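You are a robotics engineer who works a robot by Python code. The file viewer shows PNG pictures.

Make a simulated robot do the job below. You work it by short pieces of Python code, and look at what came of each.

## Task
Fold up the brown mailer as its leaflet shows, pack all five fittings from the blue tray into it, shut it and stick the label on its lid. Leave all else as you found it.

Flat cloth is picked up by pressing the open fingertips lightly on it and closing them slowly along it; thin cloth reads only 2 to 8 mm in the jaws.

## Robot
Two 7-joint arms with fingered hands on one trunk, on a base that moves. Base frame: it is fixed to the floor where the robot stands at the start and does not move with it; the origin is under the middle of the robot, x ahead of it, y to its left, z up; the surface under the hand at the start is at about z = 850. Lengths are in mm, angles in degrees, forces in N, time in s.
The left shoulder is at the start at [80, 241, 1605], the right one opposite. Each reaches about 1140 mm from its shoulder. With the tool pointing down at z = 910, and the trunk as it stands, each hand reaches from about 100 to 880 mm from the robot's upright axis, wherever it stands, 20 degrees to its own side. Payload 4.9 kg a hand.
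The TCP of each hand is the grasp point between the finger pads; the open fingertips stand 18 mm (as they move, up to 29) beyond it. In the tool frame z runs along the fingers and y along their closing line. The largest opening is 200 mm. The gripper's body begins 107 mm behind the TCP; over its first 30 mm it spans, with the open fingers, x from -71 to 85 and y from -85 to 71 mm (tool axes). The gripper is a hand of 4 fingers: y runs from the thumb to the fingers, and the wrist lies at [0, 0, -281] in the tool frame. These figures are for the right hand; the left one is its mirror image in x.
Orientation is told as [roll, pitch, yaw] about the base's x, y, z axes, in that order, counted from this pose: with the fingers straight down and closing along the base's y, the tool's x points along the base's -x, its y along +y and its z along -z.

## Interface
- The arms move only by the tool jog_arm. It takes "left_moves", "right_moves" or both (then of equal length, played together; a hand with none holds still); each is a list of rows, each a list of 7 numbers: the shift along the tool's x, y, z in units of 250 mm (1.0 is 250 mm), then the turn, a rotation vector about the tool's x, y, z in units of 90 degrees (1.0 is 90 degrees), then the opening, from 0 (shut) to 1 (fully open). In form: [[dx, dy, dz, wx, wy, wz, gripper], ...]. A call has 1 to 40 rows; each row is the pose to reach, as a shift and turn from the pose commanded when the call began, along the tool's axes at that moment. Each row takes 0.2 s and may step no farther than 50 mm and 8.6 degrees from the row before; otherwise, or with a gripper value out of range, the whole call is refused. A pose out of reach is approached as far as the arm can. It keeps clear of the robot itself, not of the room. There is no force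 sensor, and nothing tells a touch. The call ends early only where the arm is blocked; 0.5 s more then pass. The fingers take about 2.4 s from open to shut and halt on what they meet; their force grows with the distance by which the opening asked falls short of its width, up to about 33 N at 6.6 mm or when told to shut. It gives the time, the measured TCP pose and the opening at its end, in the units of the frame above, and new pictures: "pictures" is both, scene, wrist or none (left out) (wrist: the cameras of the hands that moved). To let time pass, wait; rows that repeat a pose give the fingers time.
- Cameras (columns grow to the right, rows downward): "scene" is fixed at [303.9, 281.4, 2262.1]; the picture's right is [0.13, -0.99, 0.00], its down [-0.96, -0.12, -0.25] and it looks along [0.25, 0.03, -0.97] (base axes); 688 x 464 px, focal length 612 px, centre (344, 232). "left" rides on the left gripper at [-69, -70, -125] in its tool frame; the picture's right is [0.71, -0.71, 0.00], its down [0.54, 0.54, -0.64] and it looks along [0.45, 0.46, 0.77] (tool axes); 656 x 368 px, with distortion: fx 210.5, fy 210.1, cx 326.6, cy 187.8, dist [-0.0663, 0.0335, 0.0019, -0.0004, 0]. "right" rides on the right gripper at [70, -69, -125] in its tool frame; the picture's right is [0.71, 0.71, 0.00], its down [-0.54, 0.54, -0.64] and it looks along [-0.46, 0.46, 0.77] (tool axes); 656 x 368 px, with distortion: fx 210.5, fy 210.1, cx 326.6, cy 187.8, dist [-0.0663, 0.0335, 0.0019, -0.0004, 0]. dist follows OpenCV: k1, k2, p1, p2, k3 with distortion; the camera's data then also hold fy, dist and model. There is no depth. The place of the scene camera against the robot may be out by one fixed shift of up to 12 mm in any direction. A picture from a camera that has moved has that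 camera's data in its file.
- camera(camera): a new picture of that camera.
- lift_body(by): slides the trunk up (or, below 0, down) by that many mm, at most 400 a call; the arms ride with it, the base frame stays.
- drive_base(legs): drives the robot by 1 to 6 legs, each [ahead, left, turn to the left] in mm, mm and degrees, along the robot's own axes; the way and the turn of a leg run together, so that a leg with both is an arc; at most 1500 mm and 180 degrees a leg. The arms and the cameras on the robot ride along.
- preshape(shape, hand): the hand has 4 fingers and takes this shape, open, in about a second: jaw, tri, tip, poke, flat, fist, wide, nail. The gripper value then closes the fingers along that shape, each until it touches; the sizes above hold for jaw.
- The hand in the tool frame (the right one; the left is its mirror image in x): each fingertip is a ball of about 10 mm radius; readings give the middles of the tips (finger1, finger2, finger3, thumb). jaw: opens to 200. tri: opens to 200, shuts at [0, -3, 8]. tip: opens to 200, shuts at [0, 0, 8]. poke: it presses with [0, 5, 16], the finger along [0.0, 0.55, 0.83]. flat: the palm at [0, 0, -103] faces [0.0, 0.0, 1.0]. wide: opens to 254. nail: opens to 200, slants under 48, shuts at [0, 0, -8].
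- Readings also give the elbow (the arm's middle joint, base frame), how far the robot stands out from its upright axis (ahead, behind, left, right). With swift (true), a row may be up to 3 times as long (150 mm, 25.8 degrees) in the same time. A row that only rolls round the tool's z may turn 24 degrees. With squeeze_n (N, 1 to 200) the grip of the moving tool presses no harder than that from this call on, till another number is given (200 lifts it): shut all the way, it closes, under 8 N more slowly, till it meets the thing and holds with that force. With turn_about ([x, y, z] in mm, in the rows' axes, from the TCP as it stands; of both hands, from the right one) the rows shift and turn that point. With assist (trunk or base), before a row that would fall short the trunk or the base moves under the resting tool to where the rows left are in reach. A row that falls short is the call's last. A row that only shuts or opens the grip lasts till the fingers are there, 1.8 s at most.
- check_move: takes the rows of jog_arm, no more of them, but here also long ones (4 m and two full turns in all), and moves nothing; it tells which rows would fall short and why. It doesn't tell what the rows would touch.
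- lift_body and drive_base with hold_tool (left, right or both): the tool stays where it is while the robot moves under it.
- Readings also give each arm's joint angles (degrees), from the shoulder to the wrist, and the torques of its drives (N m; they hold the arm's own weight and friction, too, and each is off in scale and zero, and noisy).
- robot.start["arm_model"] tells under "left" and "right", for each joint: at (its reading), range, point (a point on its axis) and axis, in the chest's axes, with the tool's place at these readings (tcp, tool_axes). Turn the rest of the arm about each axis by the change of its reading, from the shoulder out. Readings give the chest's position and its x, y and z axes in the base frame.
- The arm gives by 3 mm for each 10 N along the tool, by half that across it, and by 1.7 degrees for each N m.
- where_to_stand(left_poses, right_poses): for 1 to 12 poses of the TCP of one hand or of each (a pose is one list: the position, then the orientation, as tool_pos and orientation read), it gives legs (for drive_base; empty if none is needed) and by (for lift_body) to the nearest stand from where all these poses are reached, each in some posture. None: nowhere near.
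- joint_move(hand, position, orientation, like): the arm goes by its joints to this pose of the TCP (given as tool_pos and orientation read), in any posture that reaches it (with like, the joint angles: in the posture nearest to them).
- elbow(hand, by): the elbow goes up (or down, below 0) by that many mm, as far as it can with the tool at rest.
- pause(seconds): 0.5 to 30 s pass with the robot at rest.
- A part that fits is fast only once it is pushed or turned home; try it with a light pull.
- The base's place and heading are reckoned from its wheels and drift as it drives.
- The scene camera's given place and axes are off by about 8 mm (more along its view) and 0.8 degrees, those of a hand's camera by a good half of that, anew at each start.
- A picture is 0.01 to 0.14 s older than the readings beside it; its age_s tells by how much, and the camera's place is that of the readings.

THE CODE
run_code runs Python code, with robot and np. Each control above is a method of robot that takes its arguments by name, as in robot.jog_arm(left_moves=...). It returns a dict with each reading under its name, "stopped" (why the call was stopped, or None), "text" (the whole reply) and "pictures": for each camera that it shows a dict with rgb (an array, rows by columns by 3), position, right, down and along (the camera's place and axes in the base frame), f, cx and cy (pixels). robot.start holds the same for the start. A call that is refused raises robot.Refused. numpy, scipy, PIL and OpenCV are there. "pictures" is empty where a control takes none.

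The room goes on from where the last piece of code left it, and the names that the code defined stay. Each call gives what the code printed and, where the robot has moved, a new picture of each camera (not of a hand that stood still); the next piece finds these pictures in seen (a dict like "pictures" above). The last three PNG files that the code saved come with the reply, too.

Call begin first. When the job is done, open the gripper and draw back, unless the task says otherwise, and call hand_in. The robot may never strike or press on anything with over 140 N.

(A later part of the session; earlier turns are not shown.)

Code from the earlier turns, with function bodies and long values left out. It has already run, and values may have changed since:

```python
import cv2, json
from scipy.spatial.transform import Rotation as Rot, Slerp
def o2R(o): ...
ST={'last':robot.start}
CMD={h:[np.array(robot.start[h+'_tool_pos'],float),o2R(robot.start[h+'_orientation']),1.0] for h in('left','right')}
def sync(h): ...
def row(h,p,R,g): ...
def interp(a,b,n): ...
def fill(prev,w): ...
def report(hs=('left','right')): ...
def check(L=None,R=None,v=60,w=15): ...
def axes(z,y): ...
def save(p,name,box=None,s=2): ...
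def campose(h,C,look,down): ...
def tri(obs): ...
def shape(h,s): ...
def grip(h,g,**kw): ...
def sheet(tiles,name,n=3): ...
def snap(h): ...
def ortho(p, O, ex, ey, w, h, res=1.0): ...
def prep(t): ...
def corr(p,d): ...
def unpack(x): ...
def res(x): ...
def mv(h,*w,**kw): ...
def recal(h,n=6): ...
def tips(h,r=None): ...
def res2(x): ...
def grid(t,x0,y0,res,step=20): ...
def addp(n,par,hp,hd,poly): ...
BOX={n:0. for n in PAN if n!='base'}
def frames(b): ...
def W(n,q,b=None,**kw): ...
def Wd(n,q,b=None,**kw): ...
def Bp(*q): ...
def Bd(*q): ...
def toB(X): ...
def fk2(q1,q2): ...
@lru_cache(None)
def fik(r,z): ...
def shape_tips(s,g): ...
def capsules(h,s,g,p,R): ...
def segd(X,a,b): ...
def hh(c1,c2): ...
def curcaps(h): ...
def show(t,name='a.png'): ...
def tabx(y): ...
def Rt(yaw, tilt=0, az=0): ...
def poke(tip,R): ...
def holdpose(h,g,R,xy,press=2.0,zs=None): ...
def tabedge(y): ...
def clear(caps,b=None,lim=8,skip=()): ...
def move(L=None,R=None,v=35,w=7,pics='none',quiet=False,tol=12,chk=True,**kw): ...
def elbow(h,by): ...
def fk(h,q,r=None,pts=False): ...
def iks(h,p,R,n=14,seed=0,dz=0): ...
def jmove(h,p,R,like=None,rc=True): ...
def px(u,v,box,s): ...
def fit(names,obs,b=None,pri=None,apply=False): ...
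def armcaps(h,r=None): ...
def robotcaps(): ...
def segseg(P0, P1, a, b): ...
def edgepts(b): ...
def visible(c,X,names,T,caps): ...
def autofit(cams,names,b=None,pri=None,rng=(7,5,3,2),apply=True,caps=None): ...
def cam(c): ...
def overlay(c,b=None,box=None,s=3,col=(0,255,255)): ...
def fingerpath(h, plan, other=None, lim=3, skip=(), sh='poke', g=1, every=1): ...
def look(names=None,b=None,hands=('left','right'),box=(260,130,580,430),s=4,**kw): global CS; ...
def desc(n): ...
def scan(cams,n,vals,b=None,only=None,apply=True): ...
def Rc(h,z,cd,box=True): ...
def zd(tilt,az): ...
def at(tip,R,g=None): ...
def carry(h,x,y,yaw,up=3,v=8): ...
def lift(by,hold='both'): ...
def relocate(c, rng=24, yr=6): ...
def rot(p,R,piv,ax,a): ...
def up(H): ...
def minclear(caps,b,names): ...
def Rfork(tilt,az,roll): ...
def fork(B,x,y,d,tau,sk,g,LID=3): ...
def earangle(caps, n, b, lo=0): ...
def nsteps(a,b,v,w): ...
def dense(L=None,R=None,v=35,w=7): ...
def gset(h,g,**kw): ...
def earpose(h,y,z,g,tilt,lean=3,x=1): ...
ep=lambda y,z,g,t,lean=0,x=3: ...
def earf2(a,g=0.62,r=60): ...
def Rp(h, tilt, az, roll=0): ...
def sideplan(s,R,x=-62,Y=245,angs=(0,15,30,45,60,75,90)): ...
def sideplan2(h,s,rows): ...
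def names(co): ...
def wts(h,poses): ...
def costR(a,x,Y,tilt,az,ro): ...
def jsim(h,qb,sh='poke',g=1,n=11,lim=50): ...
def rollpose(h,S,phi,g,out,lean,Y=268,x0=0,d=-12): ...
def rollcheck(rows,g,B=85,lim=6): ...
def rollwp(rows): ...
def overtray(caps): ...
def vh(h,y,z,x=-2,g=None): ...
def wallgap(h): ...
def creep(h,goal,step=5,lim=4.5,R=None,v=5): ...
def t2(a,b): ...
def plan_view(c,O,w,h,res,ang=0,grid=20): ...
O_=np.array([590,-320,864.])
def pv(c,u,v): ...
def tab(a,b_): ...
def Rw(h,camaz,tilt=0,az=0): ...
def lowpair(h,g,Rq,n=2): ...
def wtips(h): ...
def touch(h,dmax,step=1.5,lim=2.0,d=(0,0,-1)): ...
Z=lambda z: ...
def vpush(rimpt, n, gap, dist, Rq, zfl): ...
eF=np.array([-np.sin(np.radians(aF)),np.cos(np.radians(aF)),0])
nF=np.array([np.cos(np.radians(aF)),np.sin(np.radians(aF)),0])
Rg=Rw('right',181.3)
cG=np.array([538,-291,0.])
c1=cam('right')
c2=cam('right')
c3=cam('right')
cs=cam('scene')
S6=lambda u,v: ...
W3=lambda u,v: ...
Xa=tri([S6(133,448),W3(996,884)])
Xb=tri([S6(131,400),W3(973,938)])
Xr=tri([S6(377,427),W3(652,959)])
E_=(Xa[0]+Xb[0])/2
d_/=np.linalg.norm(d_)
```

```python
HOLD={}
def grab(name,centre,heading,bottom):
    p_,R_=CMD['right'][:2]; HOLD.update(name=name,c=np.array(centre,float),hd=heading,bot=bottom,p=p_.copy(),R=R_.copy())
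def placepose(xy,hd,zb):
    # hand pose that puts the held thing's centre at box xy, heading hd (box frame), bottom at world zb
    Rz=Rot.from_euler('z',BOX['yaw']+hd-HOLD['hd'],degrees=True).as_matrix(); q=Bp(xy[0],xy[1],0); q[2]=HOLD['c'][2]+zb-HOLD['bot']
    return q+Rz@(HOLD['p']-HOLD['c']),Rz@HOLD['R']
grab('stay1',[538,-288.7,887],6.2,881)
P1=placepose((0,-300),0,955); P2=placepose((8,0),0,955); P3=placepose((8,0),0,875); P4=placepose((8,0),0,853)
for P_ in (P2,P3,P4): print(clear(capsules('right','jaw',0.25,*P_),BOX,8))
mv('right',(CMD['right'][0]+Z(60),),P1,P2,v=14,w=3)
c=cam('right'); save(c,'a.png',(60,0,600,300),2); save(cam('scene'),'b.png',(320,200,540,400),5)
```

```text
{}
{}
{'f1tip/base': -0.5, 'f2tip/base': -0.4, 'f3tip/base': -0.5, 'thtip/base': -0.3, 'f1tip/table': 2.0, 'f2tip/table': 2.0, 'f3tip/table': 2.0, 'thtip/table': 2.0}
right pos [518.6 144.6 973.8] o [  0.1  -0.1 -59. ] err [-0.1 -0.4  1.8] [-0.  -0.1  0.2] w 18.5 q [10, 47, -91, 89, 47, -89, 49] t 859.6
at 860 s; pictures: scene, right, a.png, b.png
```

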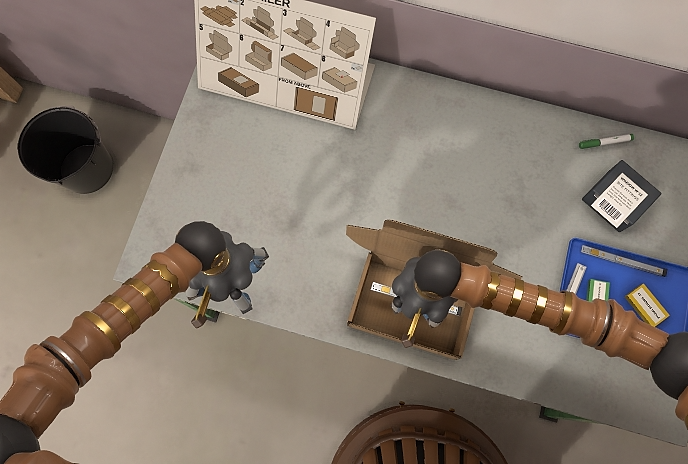

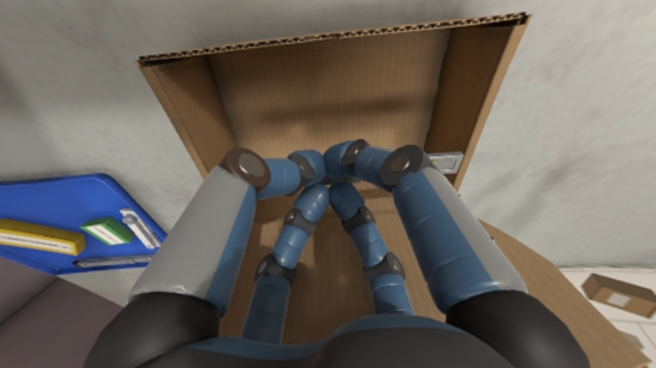

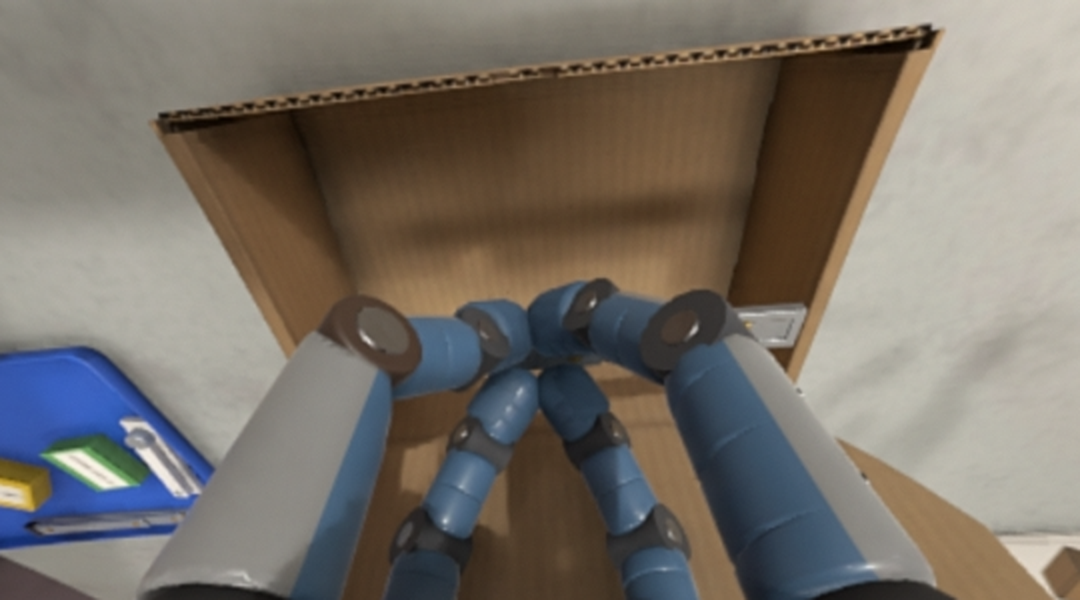

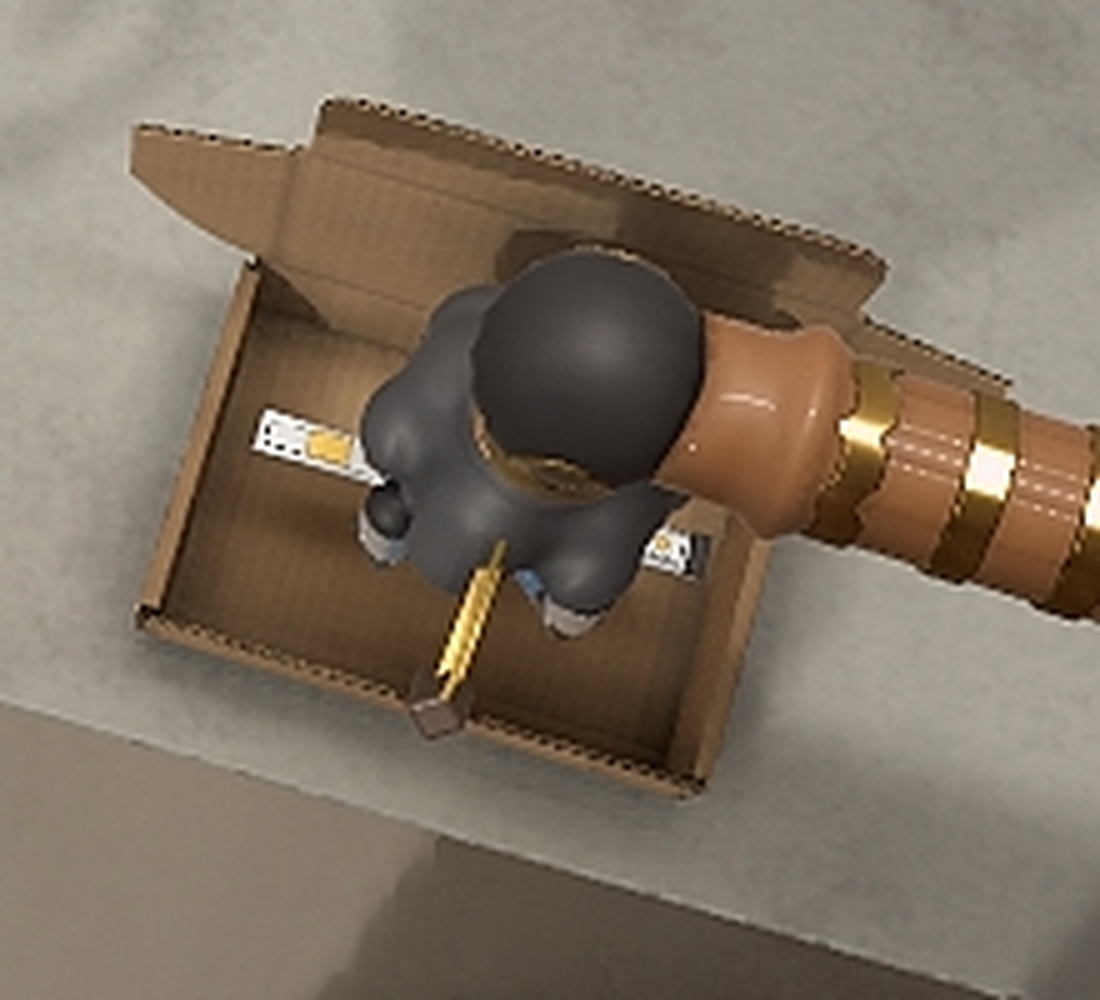

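```python
mv('right',P3,v=10); mv('right',(P4[0]+Z(7),),v=5)
touch('right',10,step=1.5,lim=1.8); print(wtips('right'))
gset('right',0.25,squeeze_n=200); gset('right',0.25)
mv('right',(CMD['right'][0]+Z(28),),v=6)
def box_view(c,z=862,name='a.png'):
    O=Bp(0,0,0); O[2]=z; im=np.ascontiguousarray(ortho(c,O,Bd(0,-1,0),Bd(-1,0,0),900,660,1/3)[0])
    for gx in range(-100,101,20):
        for gy in range(-140,141,20): cv2.circle(im,(int(449.5-gy*3+.5),int(329.5-gx*3+.5)),2 if gx==0 or gy==0 else 1,(255,0,0),-1)
    show(im,name)
gset('right',0); Rb0=Rc('right',[0,0,-1],[-1,0,0])
mv('right',at(Bp(-21,0,38),Rb0),v=8)
box_view(cam('right')); box_view(cam('scene'),name='b.png'); print(clear(curcaps('right'),BOX,10))
```

```text
right pos [519.7 146.3 891.2] o [  0.1   0.  -59. ] err [ 1.   1.3 -0.8] [ 0.1 -0.1  0.2] w 18.5 q [8, 44, -92, 79, 44, -81, 45] t 861.7
right pos [519.  145.1 876.7] o [  0.1  -0.1 -59. ] err [ 0.3  0.1 -0.3] [-0.  -0.1  0.2] w 18.5 q [7, 43, -93, 77, 44, -79, 45] t 863.2
touch [0.9, 0.5, 1.7, 3.0] at [518.2 144.6 874. ]
[[505.3 153.5 868.1]
 [534.3 149.  867.1]
 [531.1 133.7 867.1]
 [505.4 136.9 867.7]]
right tips [[31, 0, 6], [1, 30, 6], [-31, 0, 7], [0, -32, 7]]
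right tips [[36, 0, 8], [0, 33, 8], [-34, 0, 8], [0, -35, 8]]
right pos [518.9 145.7 899.1] o [  0.1   0.  -59. ] err [0.2 0.7 0.1] [ 0.1 -0.1  0.2] w 50.8 q [8, 44, -92, 80, 44, -82, 46] t 869.1
right tips [[9, -1, 9], [0, 10, 10], [-9, 1, 9], [-1, -10, 8]]
right pos [491.4 155.6 896.7] o [  0.   -0.3 -54.4] err [-0.3 -0.2 -0.8] [-0.2 -0.2 -0.1] w 0.2 q [8, 44, -94, 82, 44, -82, 45] t 872.8
{}
at 873 s; pictures: scene, right, a.png, b.png
```

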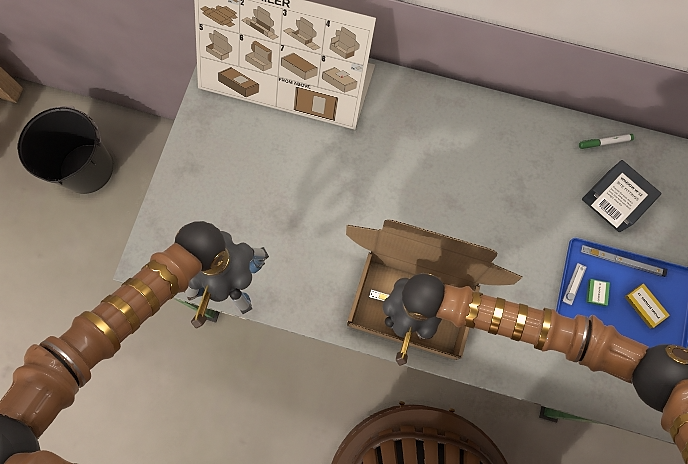

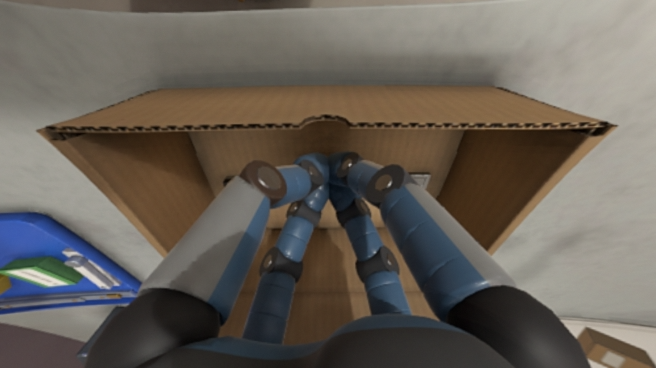

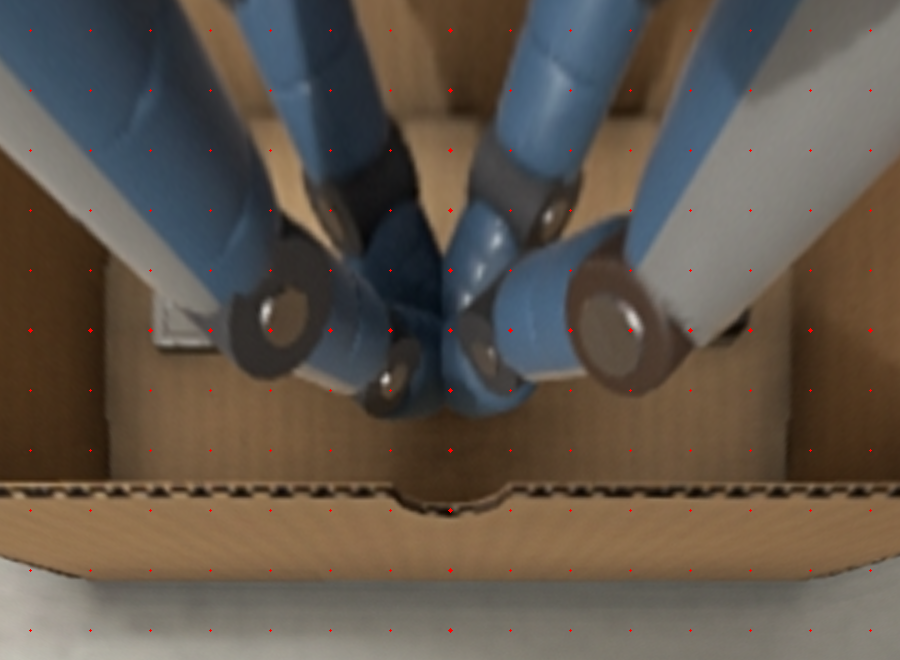

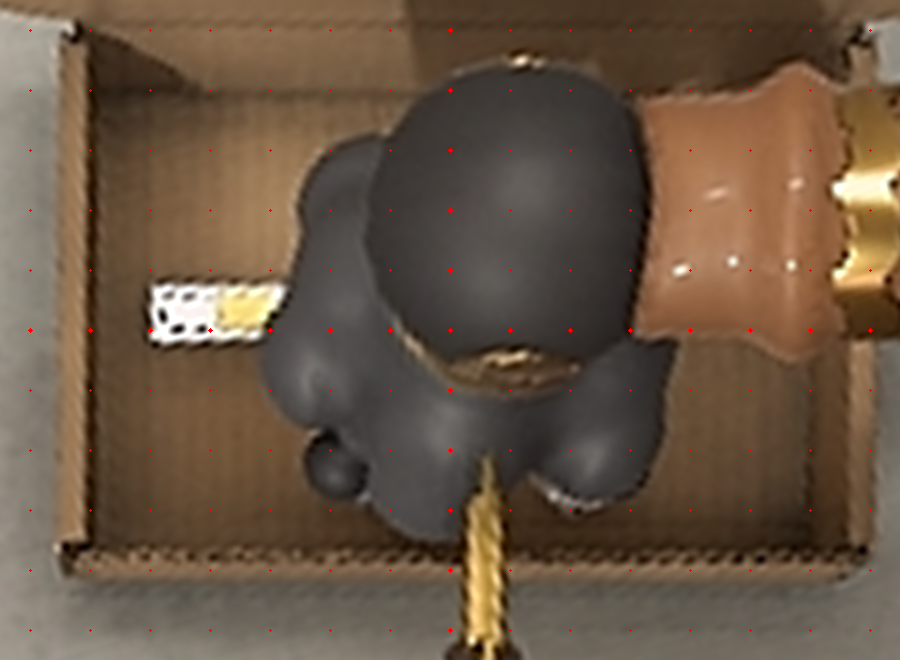

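```python
print(clear(capsules('right','jaw',0,*at(Bp(-22,0,14),Rb0)[:2]),BOX,10))
mv('right',at(Bp(-22,0,18),Rb0),v=6)
touch('right',6,step=1.2,lim=1.7); zt=wtips('right')[:,2].mean()-BOX['z']+0.8; print(zt)
mv('right',at(Bp(-22,0,zt),Rb0),at(Bp(-8,0,zt),Rb0,0.12),at(Bp(8,0,zt),Rb0,0.3),(None,None,0.3),v=3)
mv('right',at(Bp(0,0,zt+3),Rb0),at(Bp(-10,0,70),Rb0),v=10)
b=look(['x','y','yaw'],{},hands=('left',),box=(260,130,600,430),s=3)
box_view(cam('right')); box_view(cam('scene'),name='b.png')
```

```text
{'f1tip/base': 3.1, 'f2tip/base': 3.1, 'f3tip/base': 3.0, 'thtip/base': 3.0, 'f1tip/table': 5.5, 'f2tip/table': 5.5, 'f3tip/table': 5.5, 'thtip/table': 5.5}
right pos [491.3 154.5 878. ] o [ -0.1  -0.3 -54.4] err [ 0.6 -1.5  0.5] [-0.3 -0.1 -0.1] w 0.2 q [7, 43, -94, 80, 44, -80, 44] t 873.8
touch [0.5, 0.6, 0.6, 1.6, 2.6] at [491.3 156.2 874.1]
14.275000000000023
right pos [521.  151.5 874.4] o [ -0.1  -0.4 -54.4] err [0.7 0.4 0.6] [-0.4 -0.2 -0.1] w 60.2 q [6, 44, -93, 76, 45, -78, 41] t 879.5
right pos [501.9 154.2 930. ] o [  0.1  -0.1 -54.4] err [-0.7  0.2  0.5] [-0.  -0.1 -0.1] w 59.2 q [8, 46, -93, 86, 46, -85, 45] t 881.3
{'x': '511.7±0.4', 'y': '152.6±0.3', 'yaw': '-9.6±0.2'} n [333, 143] med 0.79
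at 881 s; pictures: scene, right, a.png, b.png
```

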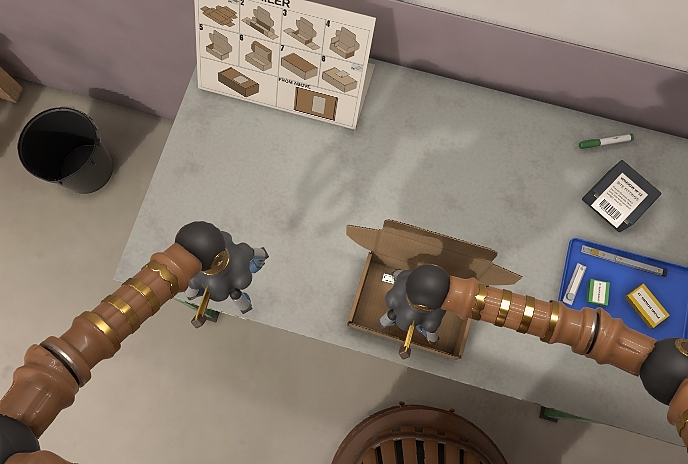

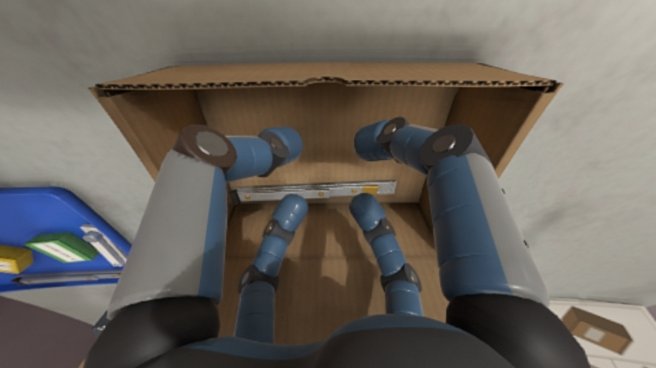

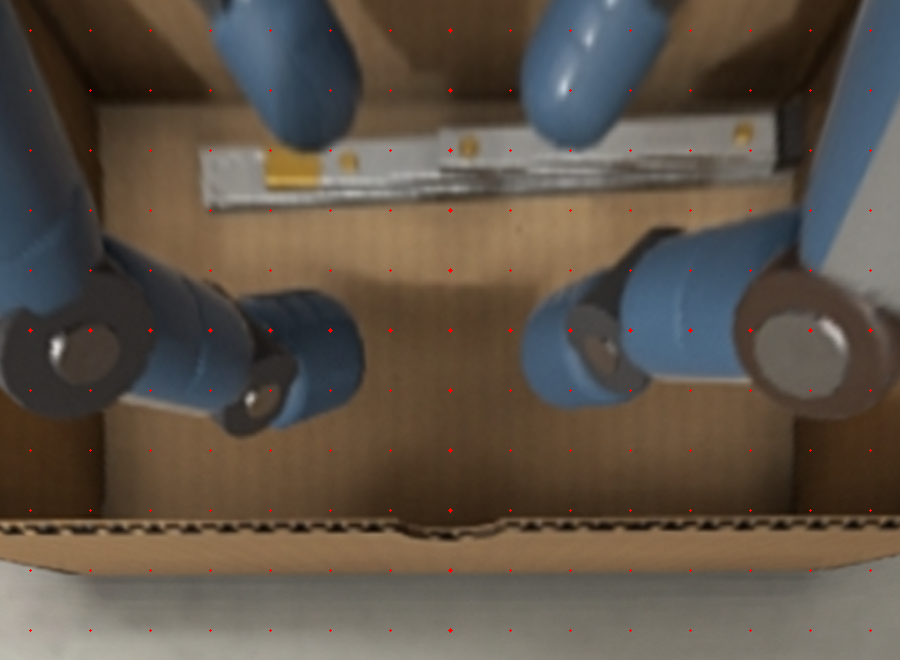

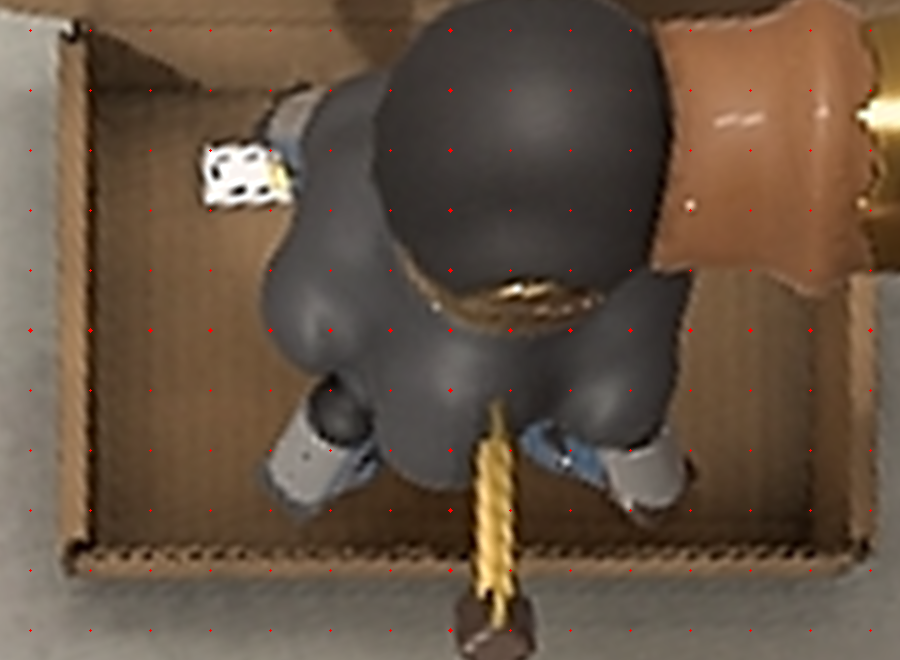

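```python
mv('right',at(Bp(-10,0,125),Rb0),at(Bp(-10,-280,125),Rb0),([600,-380,970],o2R([0,0,-20])),v=28)
shape('right','poke')
endF=np.array([685.,-434.5,0]); Rk3=o2R([0,0,8])
ta=endF-20*eF
mv('right',poke(ta+Z(910),Rk3),poke(ta+Z(880),Rk3),v=18)
c=cam('right'); show(plan_view(c,np.array([640,-380,864.]),900,700,1/3),'a.png'); print(wtips('right'))
```

```text
right pos [ 601.4 -380.9  969.6] o [  0.2  -0.1 -20. ] err [ 1.4 -0.9 -0.4] [ 0.2 -0.2  0. ] w 59.7 q [64, 72, -118, 97, 66, -66, -28] t 886.5
right pos [ 682.1 -455.7  888.7] o [0.1 0.1 7.9] err [-0.3 -1.4  0.5] [ 0.1  0.1 -0.1] w 0.0 q [54, 67, -117, 67, 77, -57, -76] t 890.7
[[ 648.9 -460.3  927.1]
 [ 677.2 -421.2  926.3]
 [ 716.3 -450.6  926.6]
 [ 682.3 -455.6  881.4]]
at 891 s; pictures: scene, right, a.png
```

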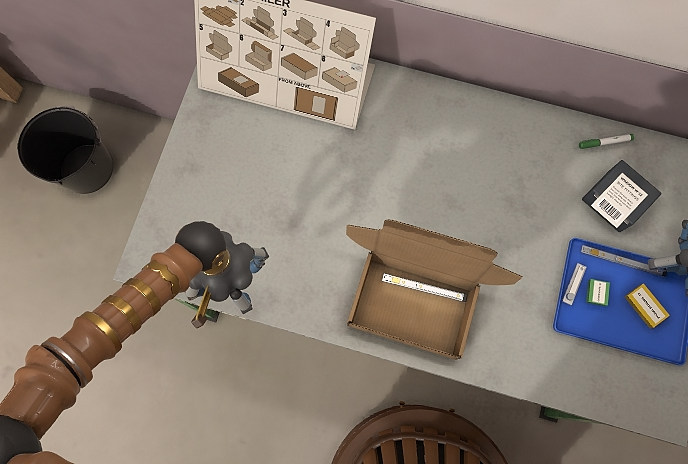

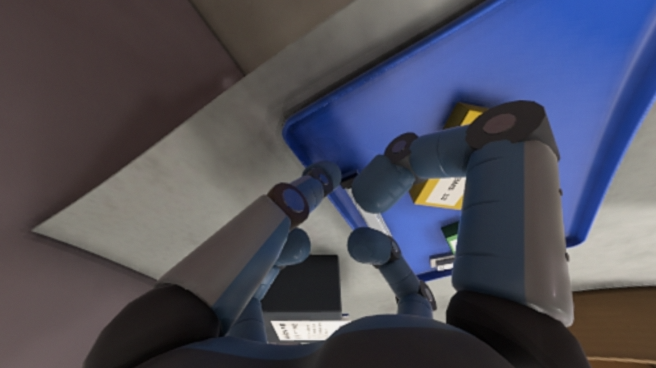

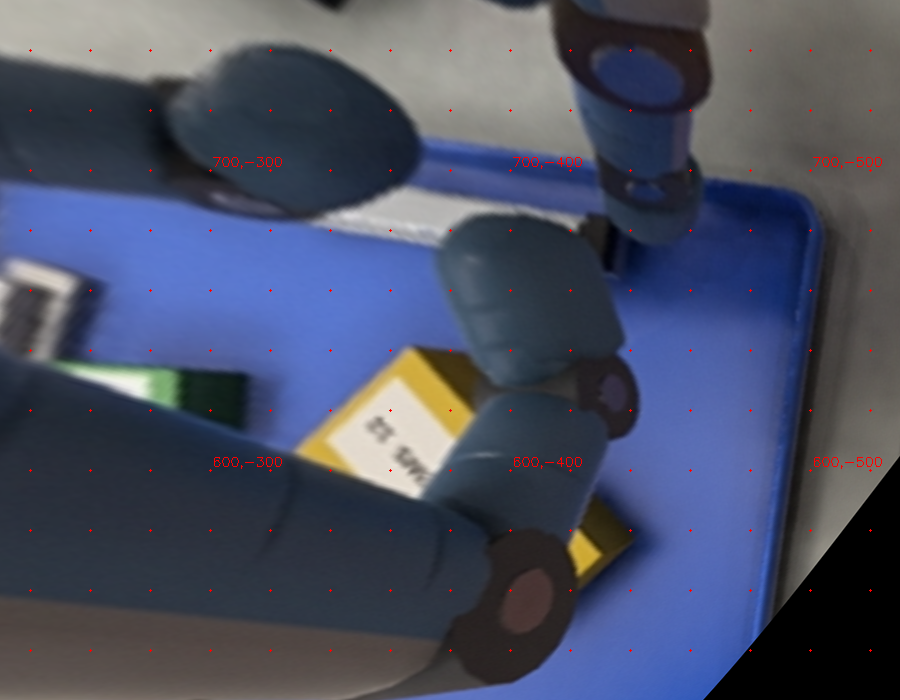

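```python
mv('right',poke(ta+Z(869),Rk3),v=5)
touch('right',7,step=1.2,lim=1.9); zf=wtips('right')[3,2]; print(zf)
zz=Z(zf+.3)
mv('right',poke(ta+zz,Rk3),poke(endF-9*eF+1*nF+zz,Rk3),poke(endF+6*eF-15*nF+zz,Rk3),v=2.5)
mv('right',poke(endF+0*eF-15*nF+zz,Rk3),poke(endF-4*eF-15*nF+Z(900),Rk3),v=6)
c=cam('right'); show(plan_view(c,np.array([640,-380,864.]),900,700,1/3),'a.png'); show(plan_view(cam('scene'),O_,1100,960,1/3),'b.png')
```

```text
right pos [ 682.3 -454.5  878.9] o [0.1 0.1 7.9] err [-0.1 -0.2  1.7] [ 0.1  0.1 -0.1] w 0.0 q [54, 66, -117, 65, 76, -57, -76] t 891.8
touch [0.0, 0.4, -0.2, 0.6, 2.2] at [ 682.2 -454.3  873.4]
864.6
right pos [ 671.1 -425.9  874.6] o [0.1 0.1 7.9] err [0.2 0.7 1.5] [ 0.1  0.1 -0.1] w 0.0 q [54, 66, -118, 69, 74, -56, -72] t 897.7
right pos [ 669.7 -437.1  909.8] o [0.1 0.1 7.9] err [ 0.1 -0.6  1.6] [ 0.1  0.1 -0.1] w 0.0 q [56, 69, -117, 74, 74, -59, -71] t 899.6
at 900 s; pictures: scene, right, a.png, b.png
```

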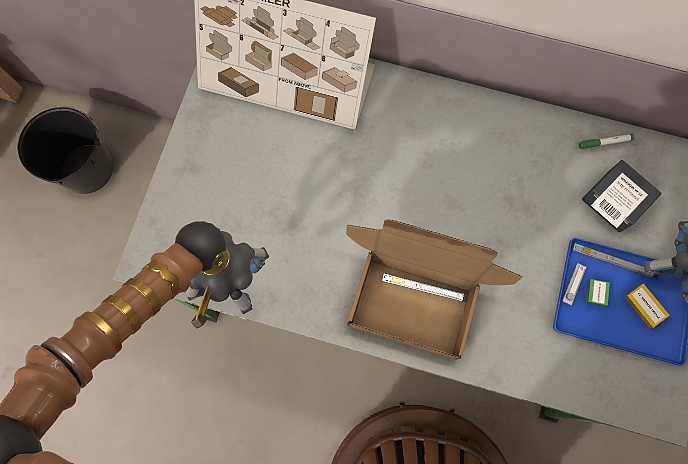

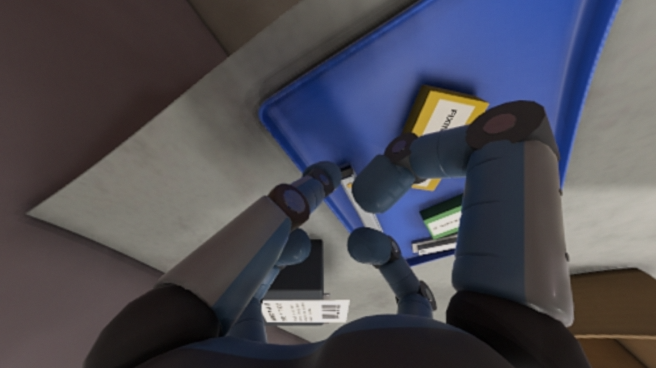

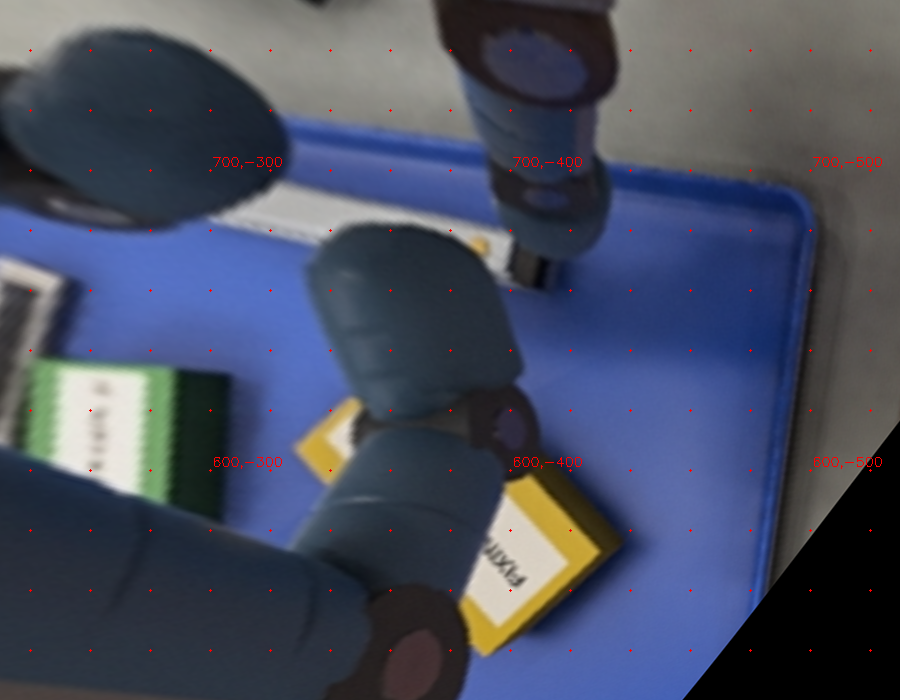

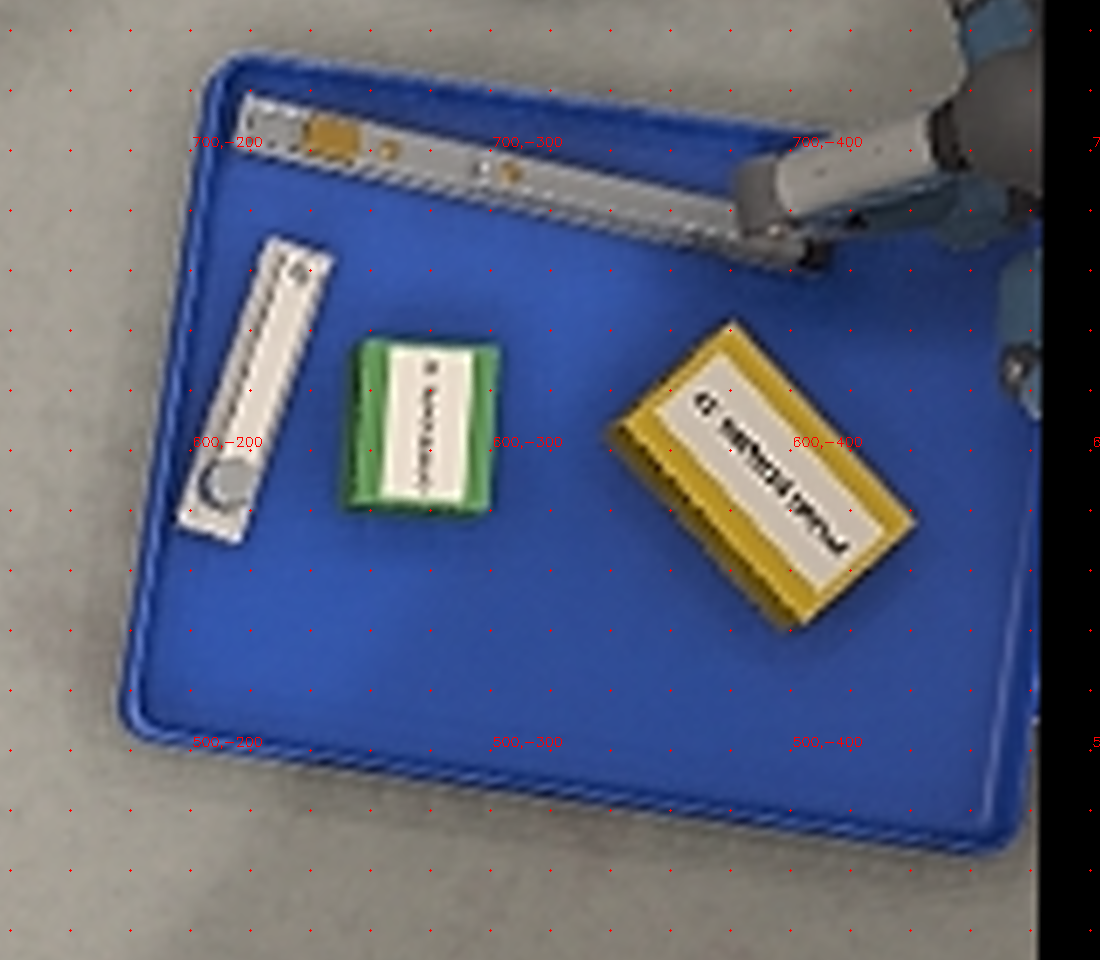

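```python
mv('right',([620,-350,960],),v=22)
shape('right','jaw'); gset('right',0.85); gset('right',0.85)
a2=-11.8; n2=np.array([np.cos(np.radians(a2)),np.sin(np.radians(a2)),0])
Rd=Rw('right',180+a2+45,12,180+a2)
tg=np.array([705.5,-322,874.]); off=lowpair('right',0.85,Rd,1)
mv('right',(tg-off+Z(35),Rd),(tg-off+Z(8),),v=14); print(wtips('right'))
c=cam('right'); show(plan_view(c,O_,1100,960,1/3),'a.png')
```

```text
right pos [ 619.5 -349.2  962.5] o [0.  0.  7.9] err [-0.5  0.8  2.5] [ 0.   0.  -0.1] w 0.0 q [58, 73, -120, 94, 69, -63, -53] t 901.2
right tips [[91, 0, 8], [-1, 91, 9], [-91, 0, 9], [0, -93, 9]]
right tips [[94, 1, 8], [1, 95, 8], [-94, -1, 7], [0, -95, 9]]
right pos [ 615.4 -303.7  909.9] o [  0.   12.1 -11.2] err [-0.6  0.7  0.3] [-0.1  0.1 -0. ] w 167.8 q [49, 66, -116, 78, 78, -70, -43] t 905.6
[[ 523.6 -284.7  921.5]
 [ 631.3 -209.7  901.9]
 [ 704.3 -322.3  883.3]
 [ 595.  -396.8  901.3]]
at 906 s; pictures: scene, right, a.png
```

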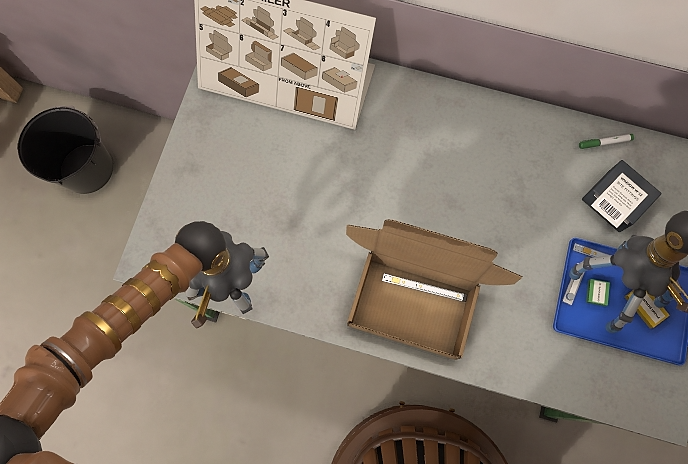

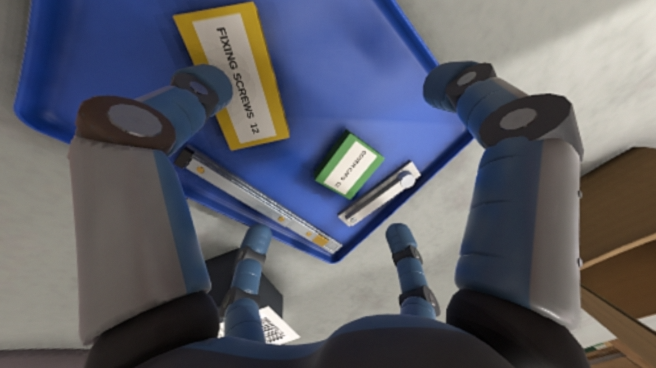

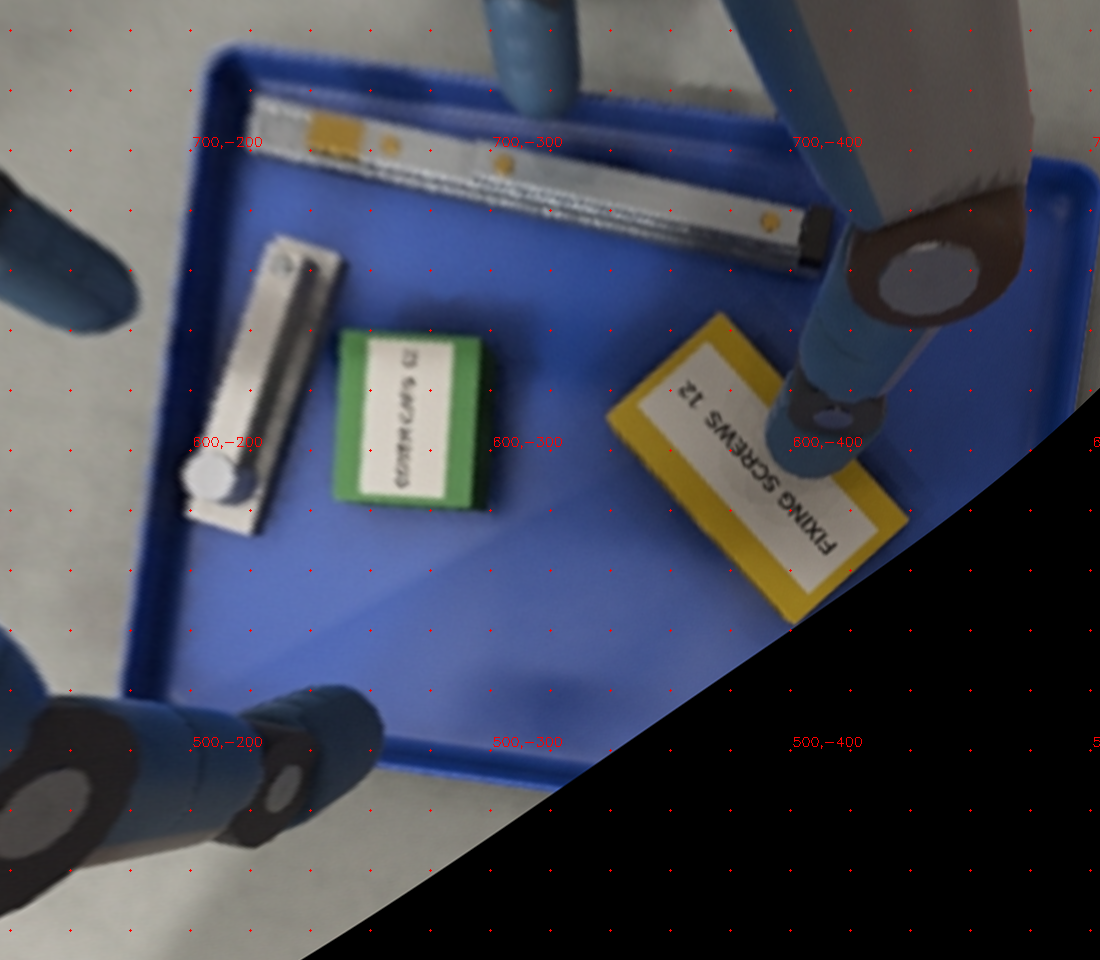

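```python
tg=np.array([708.5,-322,0.])
mv('right',(tg-off+Z(877),Rd),v=4)
touch('right',8,step=1.2,lim=1.7); zt=wtips('right')[2,2]; print(wtips('right')[2])
mv('right',(tg-off-2*n2+Z(zt-2),),(tg-off-5*n2+Z(866),),(tg-off-8*n2+Z(865),),(tg-off-17*n2+Z(865),),v=2); print(wtips('right')[2])
mv('right',(tg-off-14*n2+Z(870),),(tg-off-14*n2+Z(915),),v=8)
gset('right',0.25); gset('right',0.25)
mv('right',at([675,-318,925],Rw('right',168)),v=15)
c=cam('right'); show(plan_view(c,O_,1100,960,1/3),'a.png')
```

```text
right pos [ 618.8 -304.   905.5] o [  0.   12.1 -11.1] err [-0.2  0.4  0.9] [-0.1  0.1  0.1] w 167.8 q [48, 65, -115, 77, 78, -70, -44] t 906.2
touch [-0.7, -0.1, 0.8, 1.3, 1.3, -0.1, 0.4] at [ 617.8 -304.9  897. ]
[ 706.3 -322.7  869.6]
right pos [ 602.3 -300.1  893.8] o [ -0.1  11.9 -11.2] err [-0.   0.8  1.2] [-0.2 -0.1  0. ] w 169.5 q [50, 64, -116, 79, 76, -69, -42] t 913.1
[ 690.8 -317.9  866.4]
right pos [ 604.6 -302.7  943.6] o [ -0.1  12.  -11.2] err [-0.7 -1.2  1. ] [-0.2  0.   0. ] w 168.9 q [51, 68, -115, 85, 78, -72, -39] t 915.0
right tips [[33, 0, 7], [0, 34, 8], [-33, 0, 8], [0, -34, 8]]
right tips [[34, 1, 8], [0, 34, 8], [-35, 0, 8], [0, -34, 8]]
right pos [ 673.1 -316.7  933.5] o [  0.   -0.1 -56.8] err [-1.9  1.3  0.5] [-0.1 -0.1  0.2] w 49.9 q [52, 65, -111, 82, 66, -67, 7] t 920.4
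at 920 s; pictures: scene, right, a.png
```

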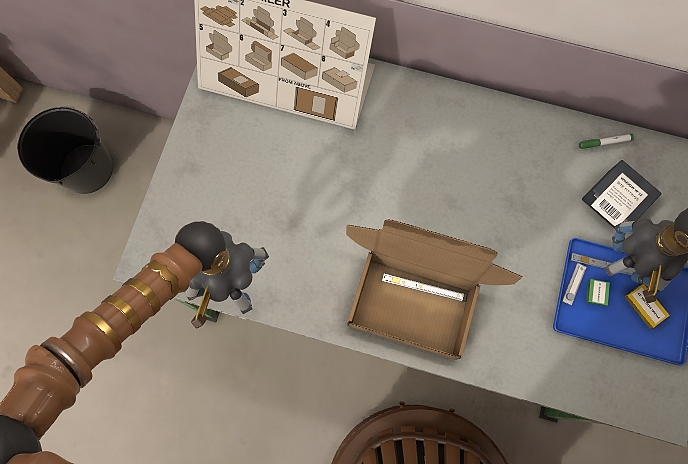

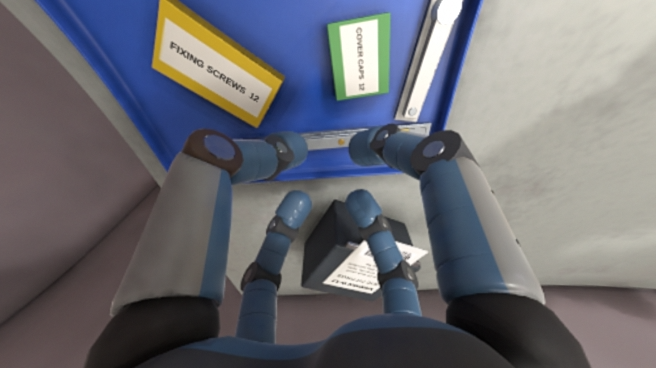

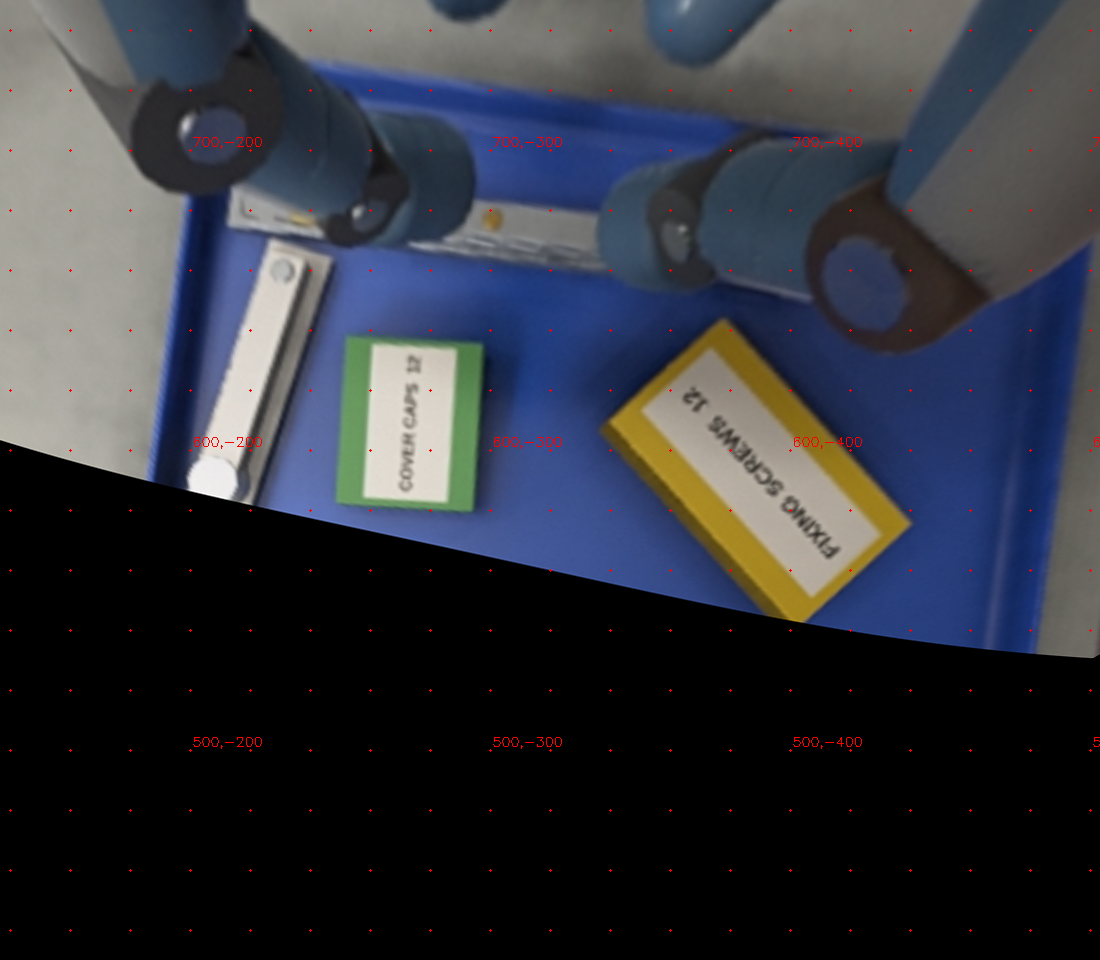

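```python
def pick(cG,Rg,sq=12,zpre=871):
    cG=np.array([cG[0],cG[1],0.])
    mv('right',at(cG+Z(890),Rg),v=12,quiet=True); mv('right',at(cG+Z(zpre),Rg),v=5)
    touch('right',zpre-861,step=1.2,lim=1.8); t_=wtips('right'); print(t_.tolist())
    assert t_[:,2].mean()<867.5,'stands on something'
    mv('right',(CMD['right'][0]+Z(1.2),),quiet=True)
    gset('right',0,squeeze_n=sq); gset('right',0); print(wtips('right').tolist(),ST['last']['right_gripper_width'])
    c1=cam('right'); mv('right',(CMD['right'][0]+Z(8),),v=3,quiet=True); mv('right',(CMD['right'][0]+Z(17),),v=4); ST['last']=robot.pause(seconds=0.8); print(wtips('right').tolist())
    c2=cam('right'); show(np.vstack([cv2.resize(c['rgb'][60:260,130:530],None,fx=3,fy=3,interpolation=cv2.INTER_CUBIC) for c in (c1,c2)]),'a.png'); return c2
c3=pick((675.2,-317),Rw('right',173))
cs=cam('scene'); save(cs,'b.png',(540,210,688,340),6)
```

```text
right pos [ 675.3 -316.6  879.8] o [ -0.1  -0.4 -51.8] err [0.1 0.4 0.8] [-0.4 -0.2  0.2] w 49.9 q [49, 61, -113, 75, 65, -63, 0] t 922.8
touch [1.2, 0.7, 1.0, 1.0, 0.6, 1.4, 2.5] at [ 674.8 -316.   873.1]
[[654.2, -288.3, 865.2], [701.3, -294.7, 865.0], [696.6, -343.5, 865.5], [647.6, -337.0, 865.4]]
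right tips [[17, -4, 7], [-3, 17, 6], [-17, 4, 7], [0, -18, 6]]
right tips [[15, -5, 6], [-3, 17, 6], [-16, 4, 7], [0, -18, 6]]
[[662.9, -307.7, 868.7], [691.0, -308.7, 867.7], [688.9, -327.1, 867.2], [661.9, -327.6, 868.6]] 22.4
right pos [ 676.2 -316.9  897.4] o [  0.   -0.2 -52. ] err [1.  0.1 0.6] [-0.2 -0.1  0. ] w 22.8 q [50, 63, -112, 77, 65, -64, 1] t 932.1
[[663.5, -308.3, 892.2], [691.7, -309.0, 890.4], [688.8, -326.9, 890.8], [663.5, -327.8, 890.7]]
at 933 s; pictures: scene, right, a.png, b.png
```

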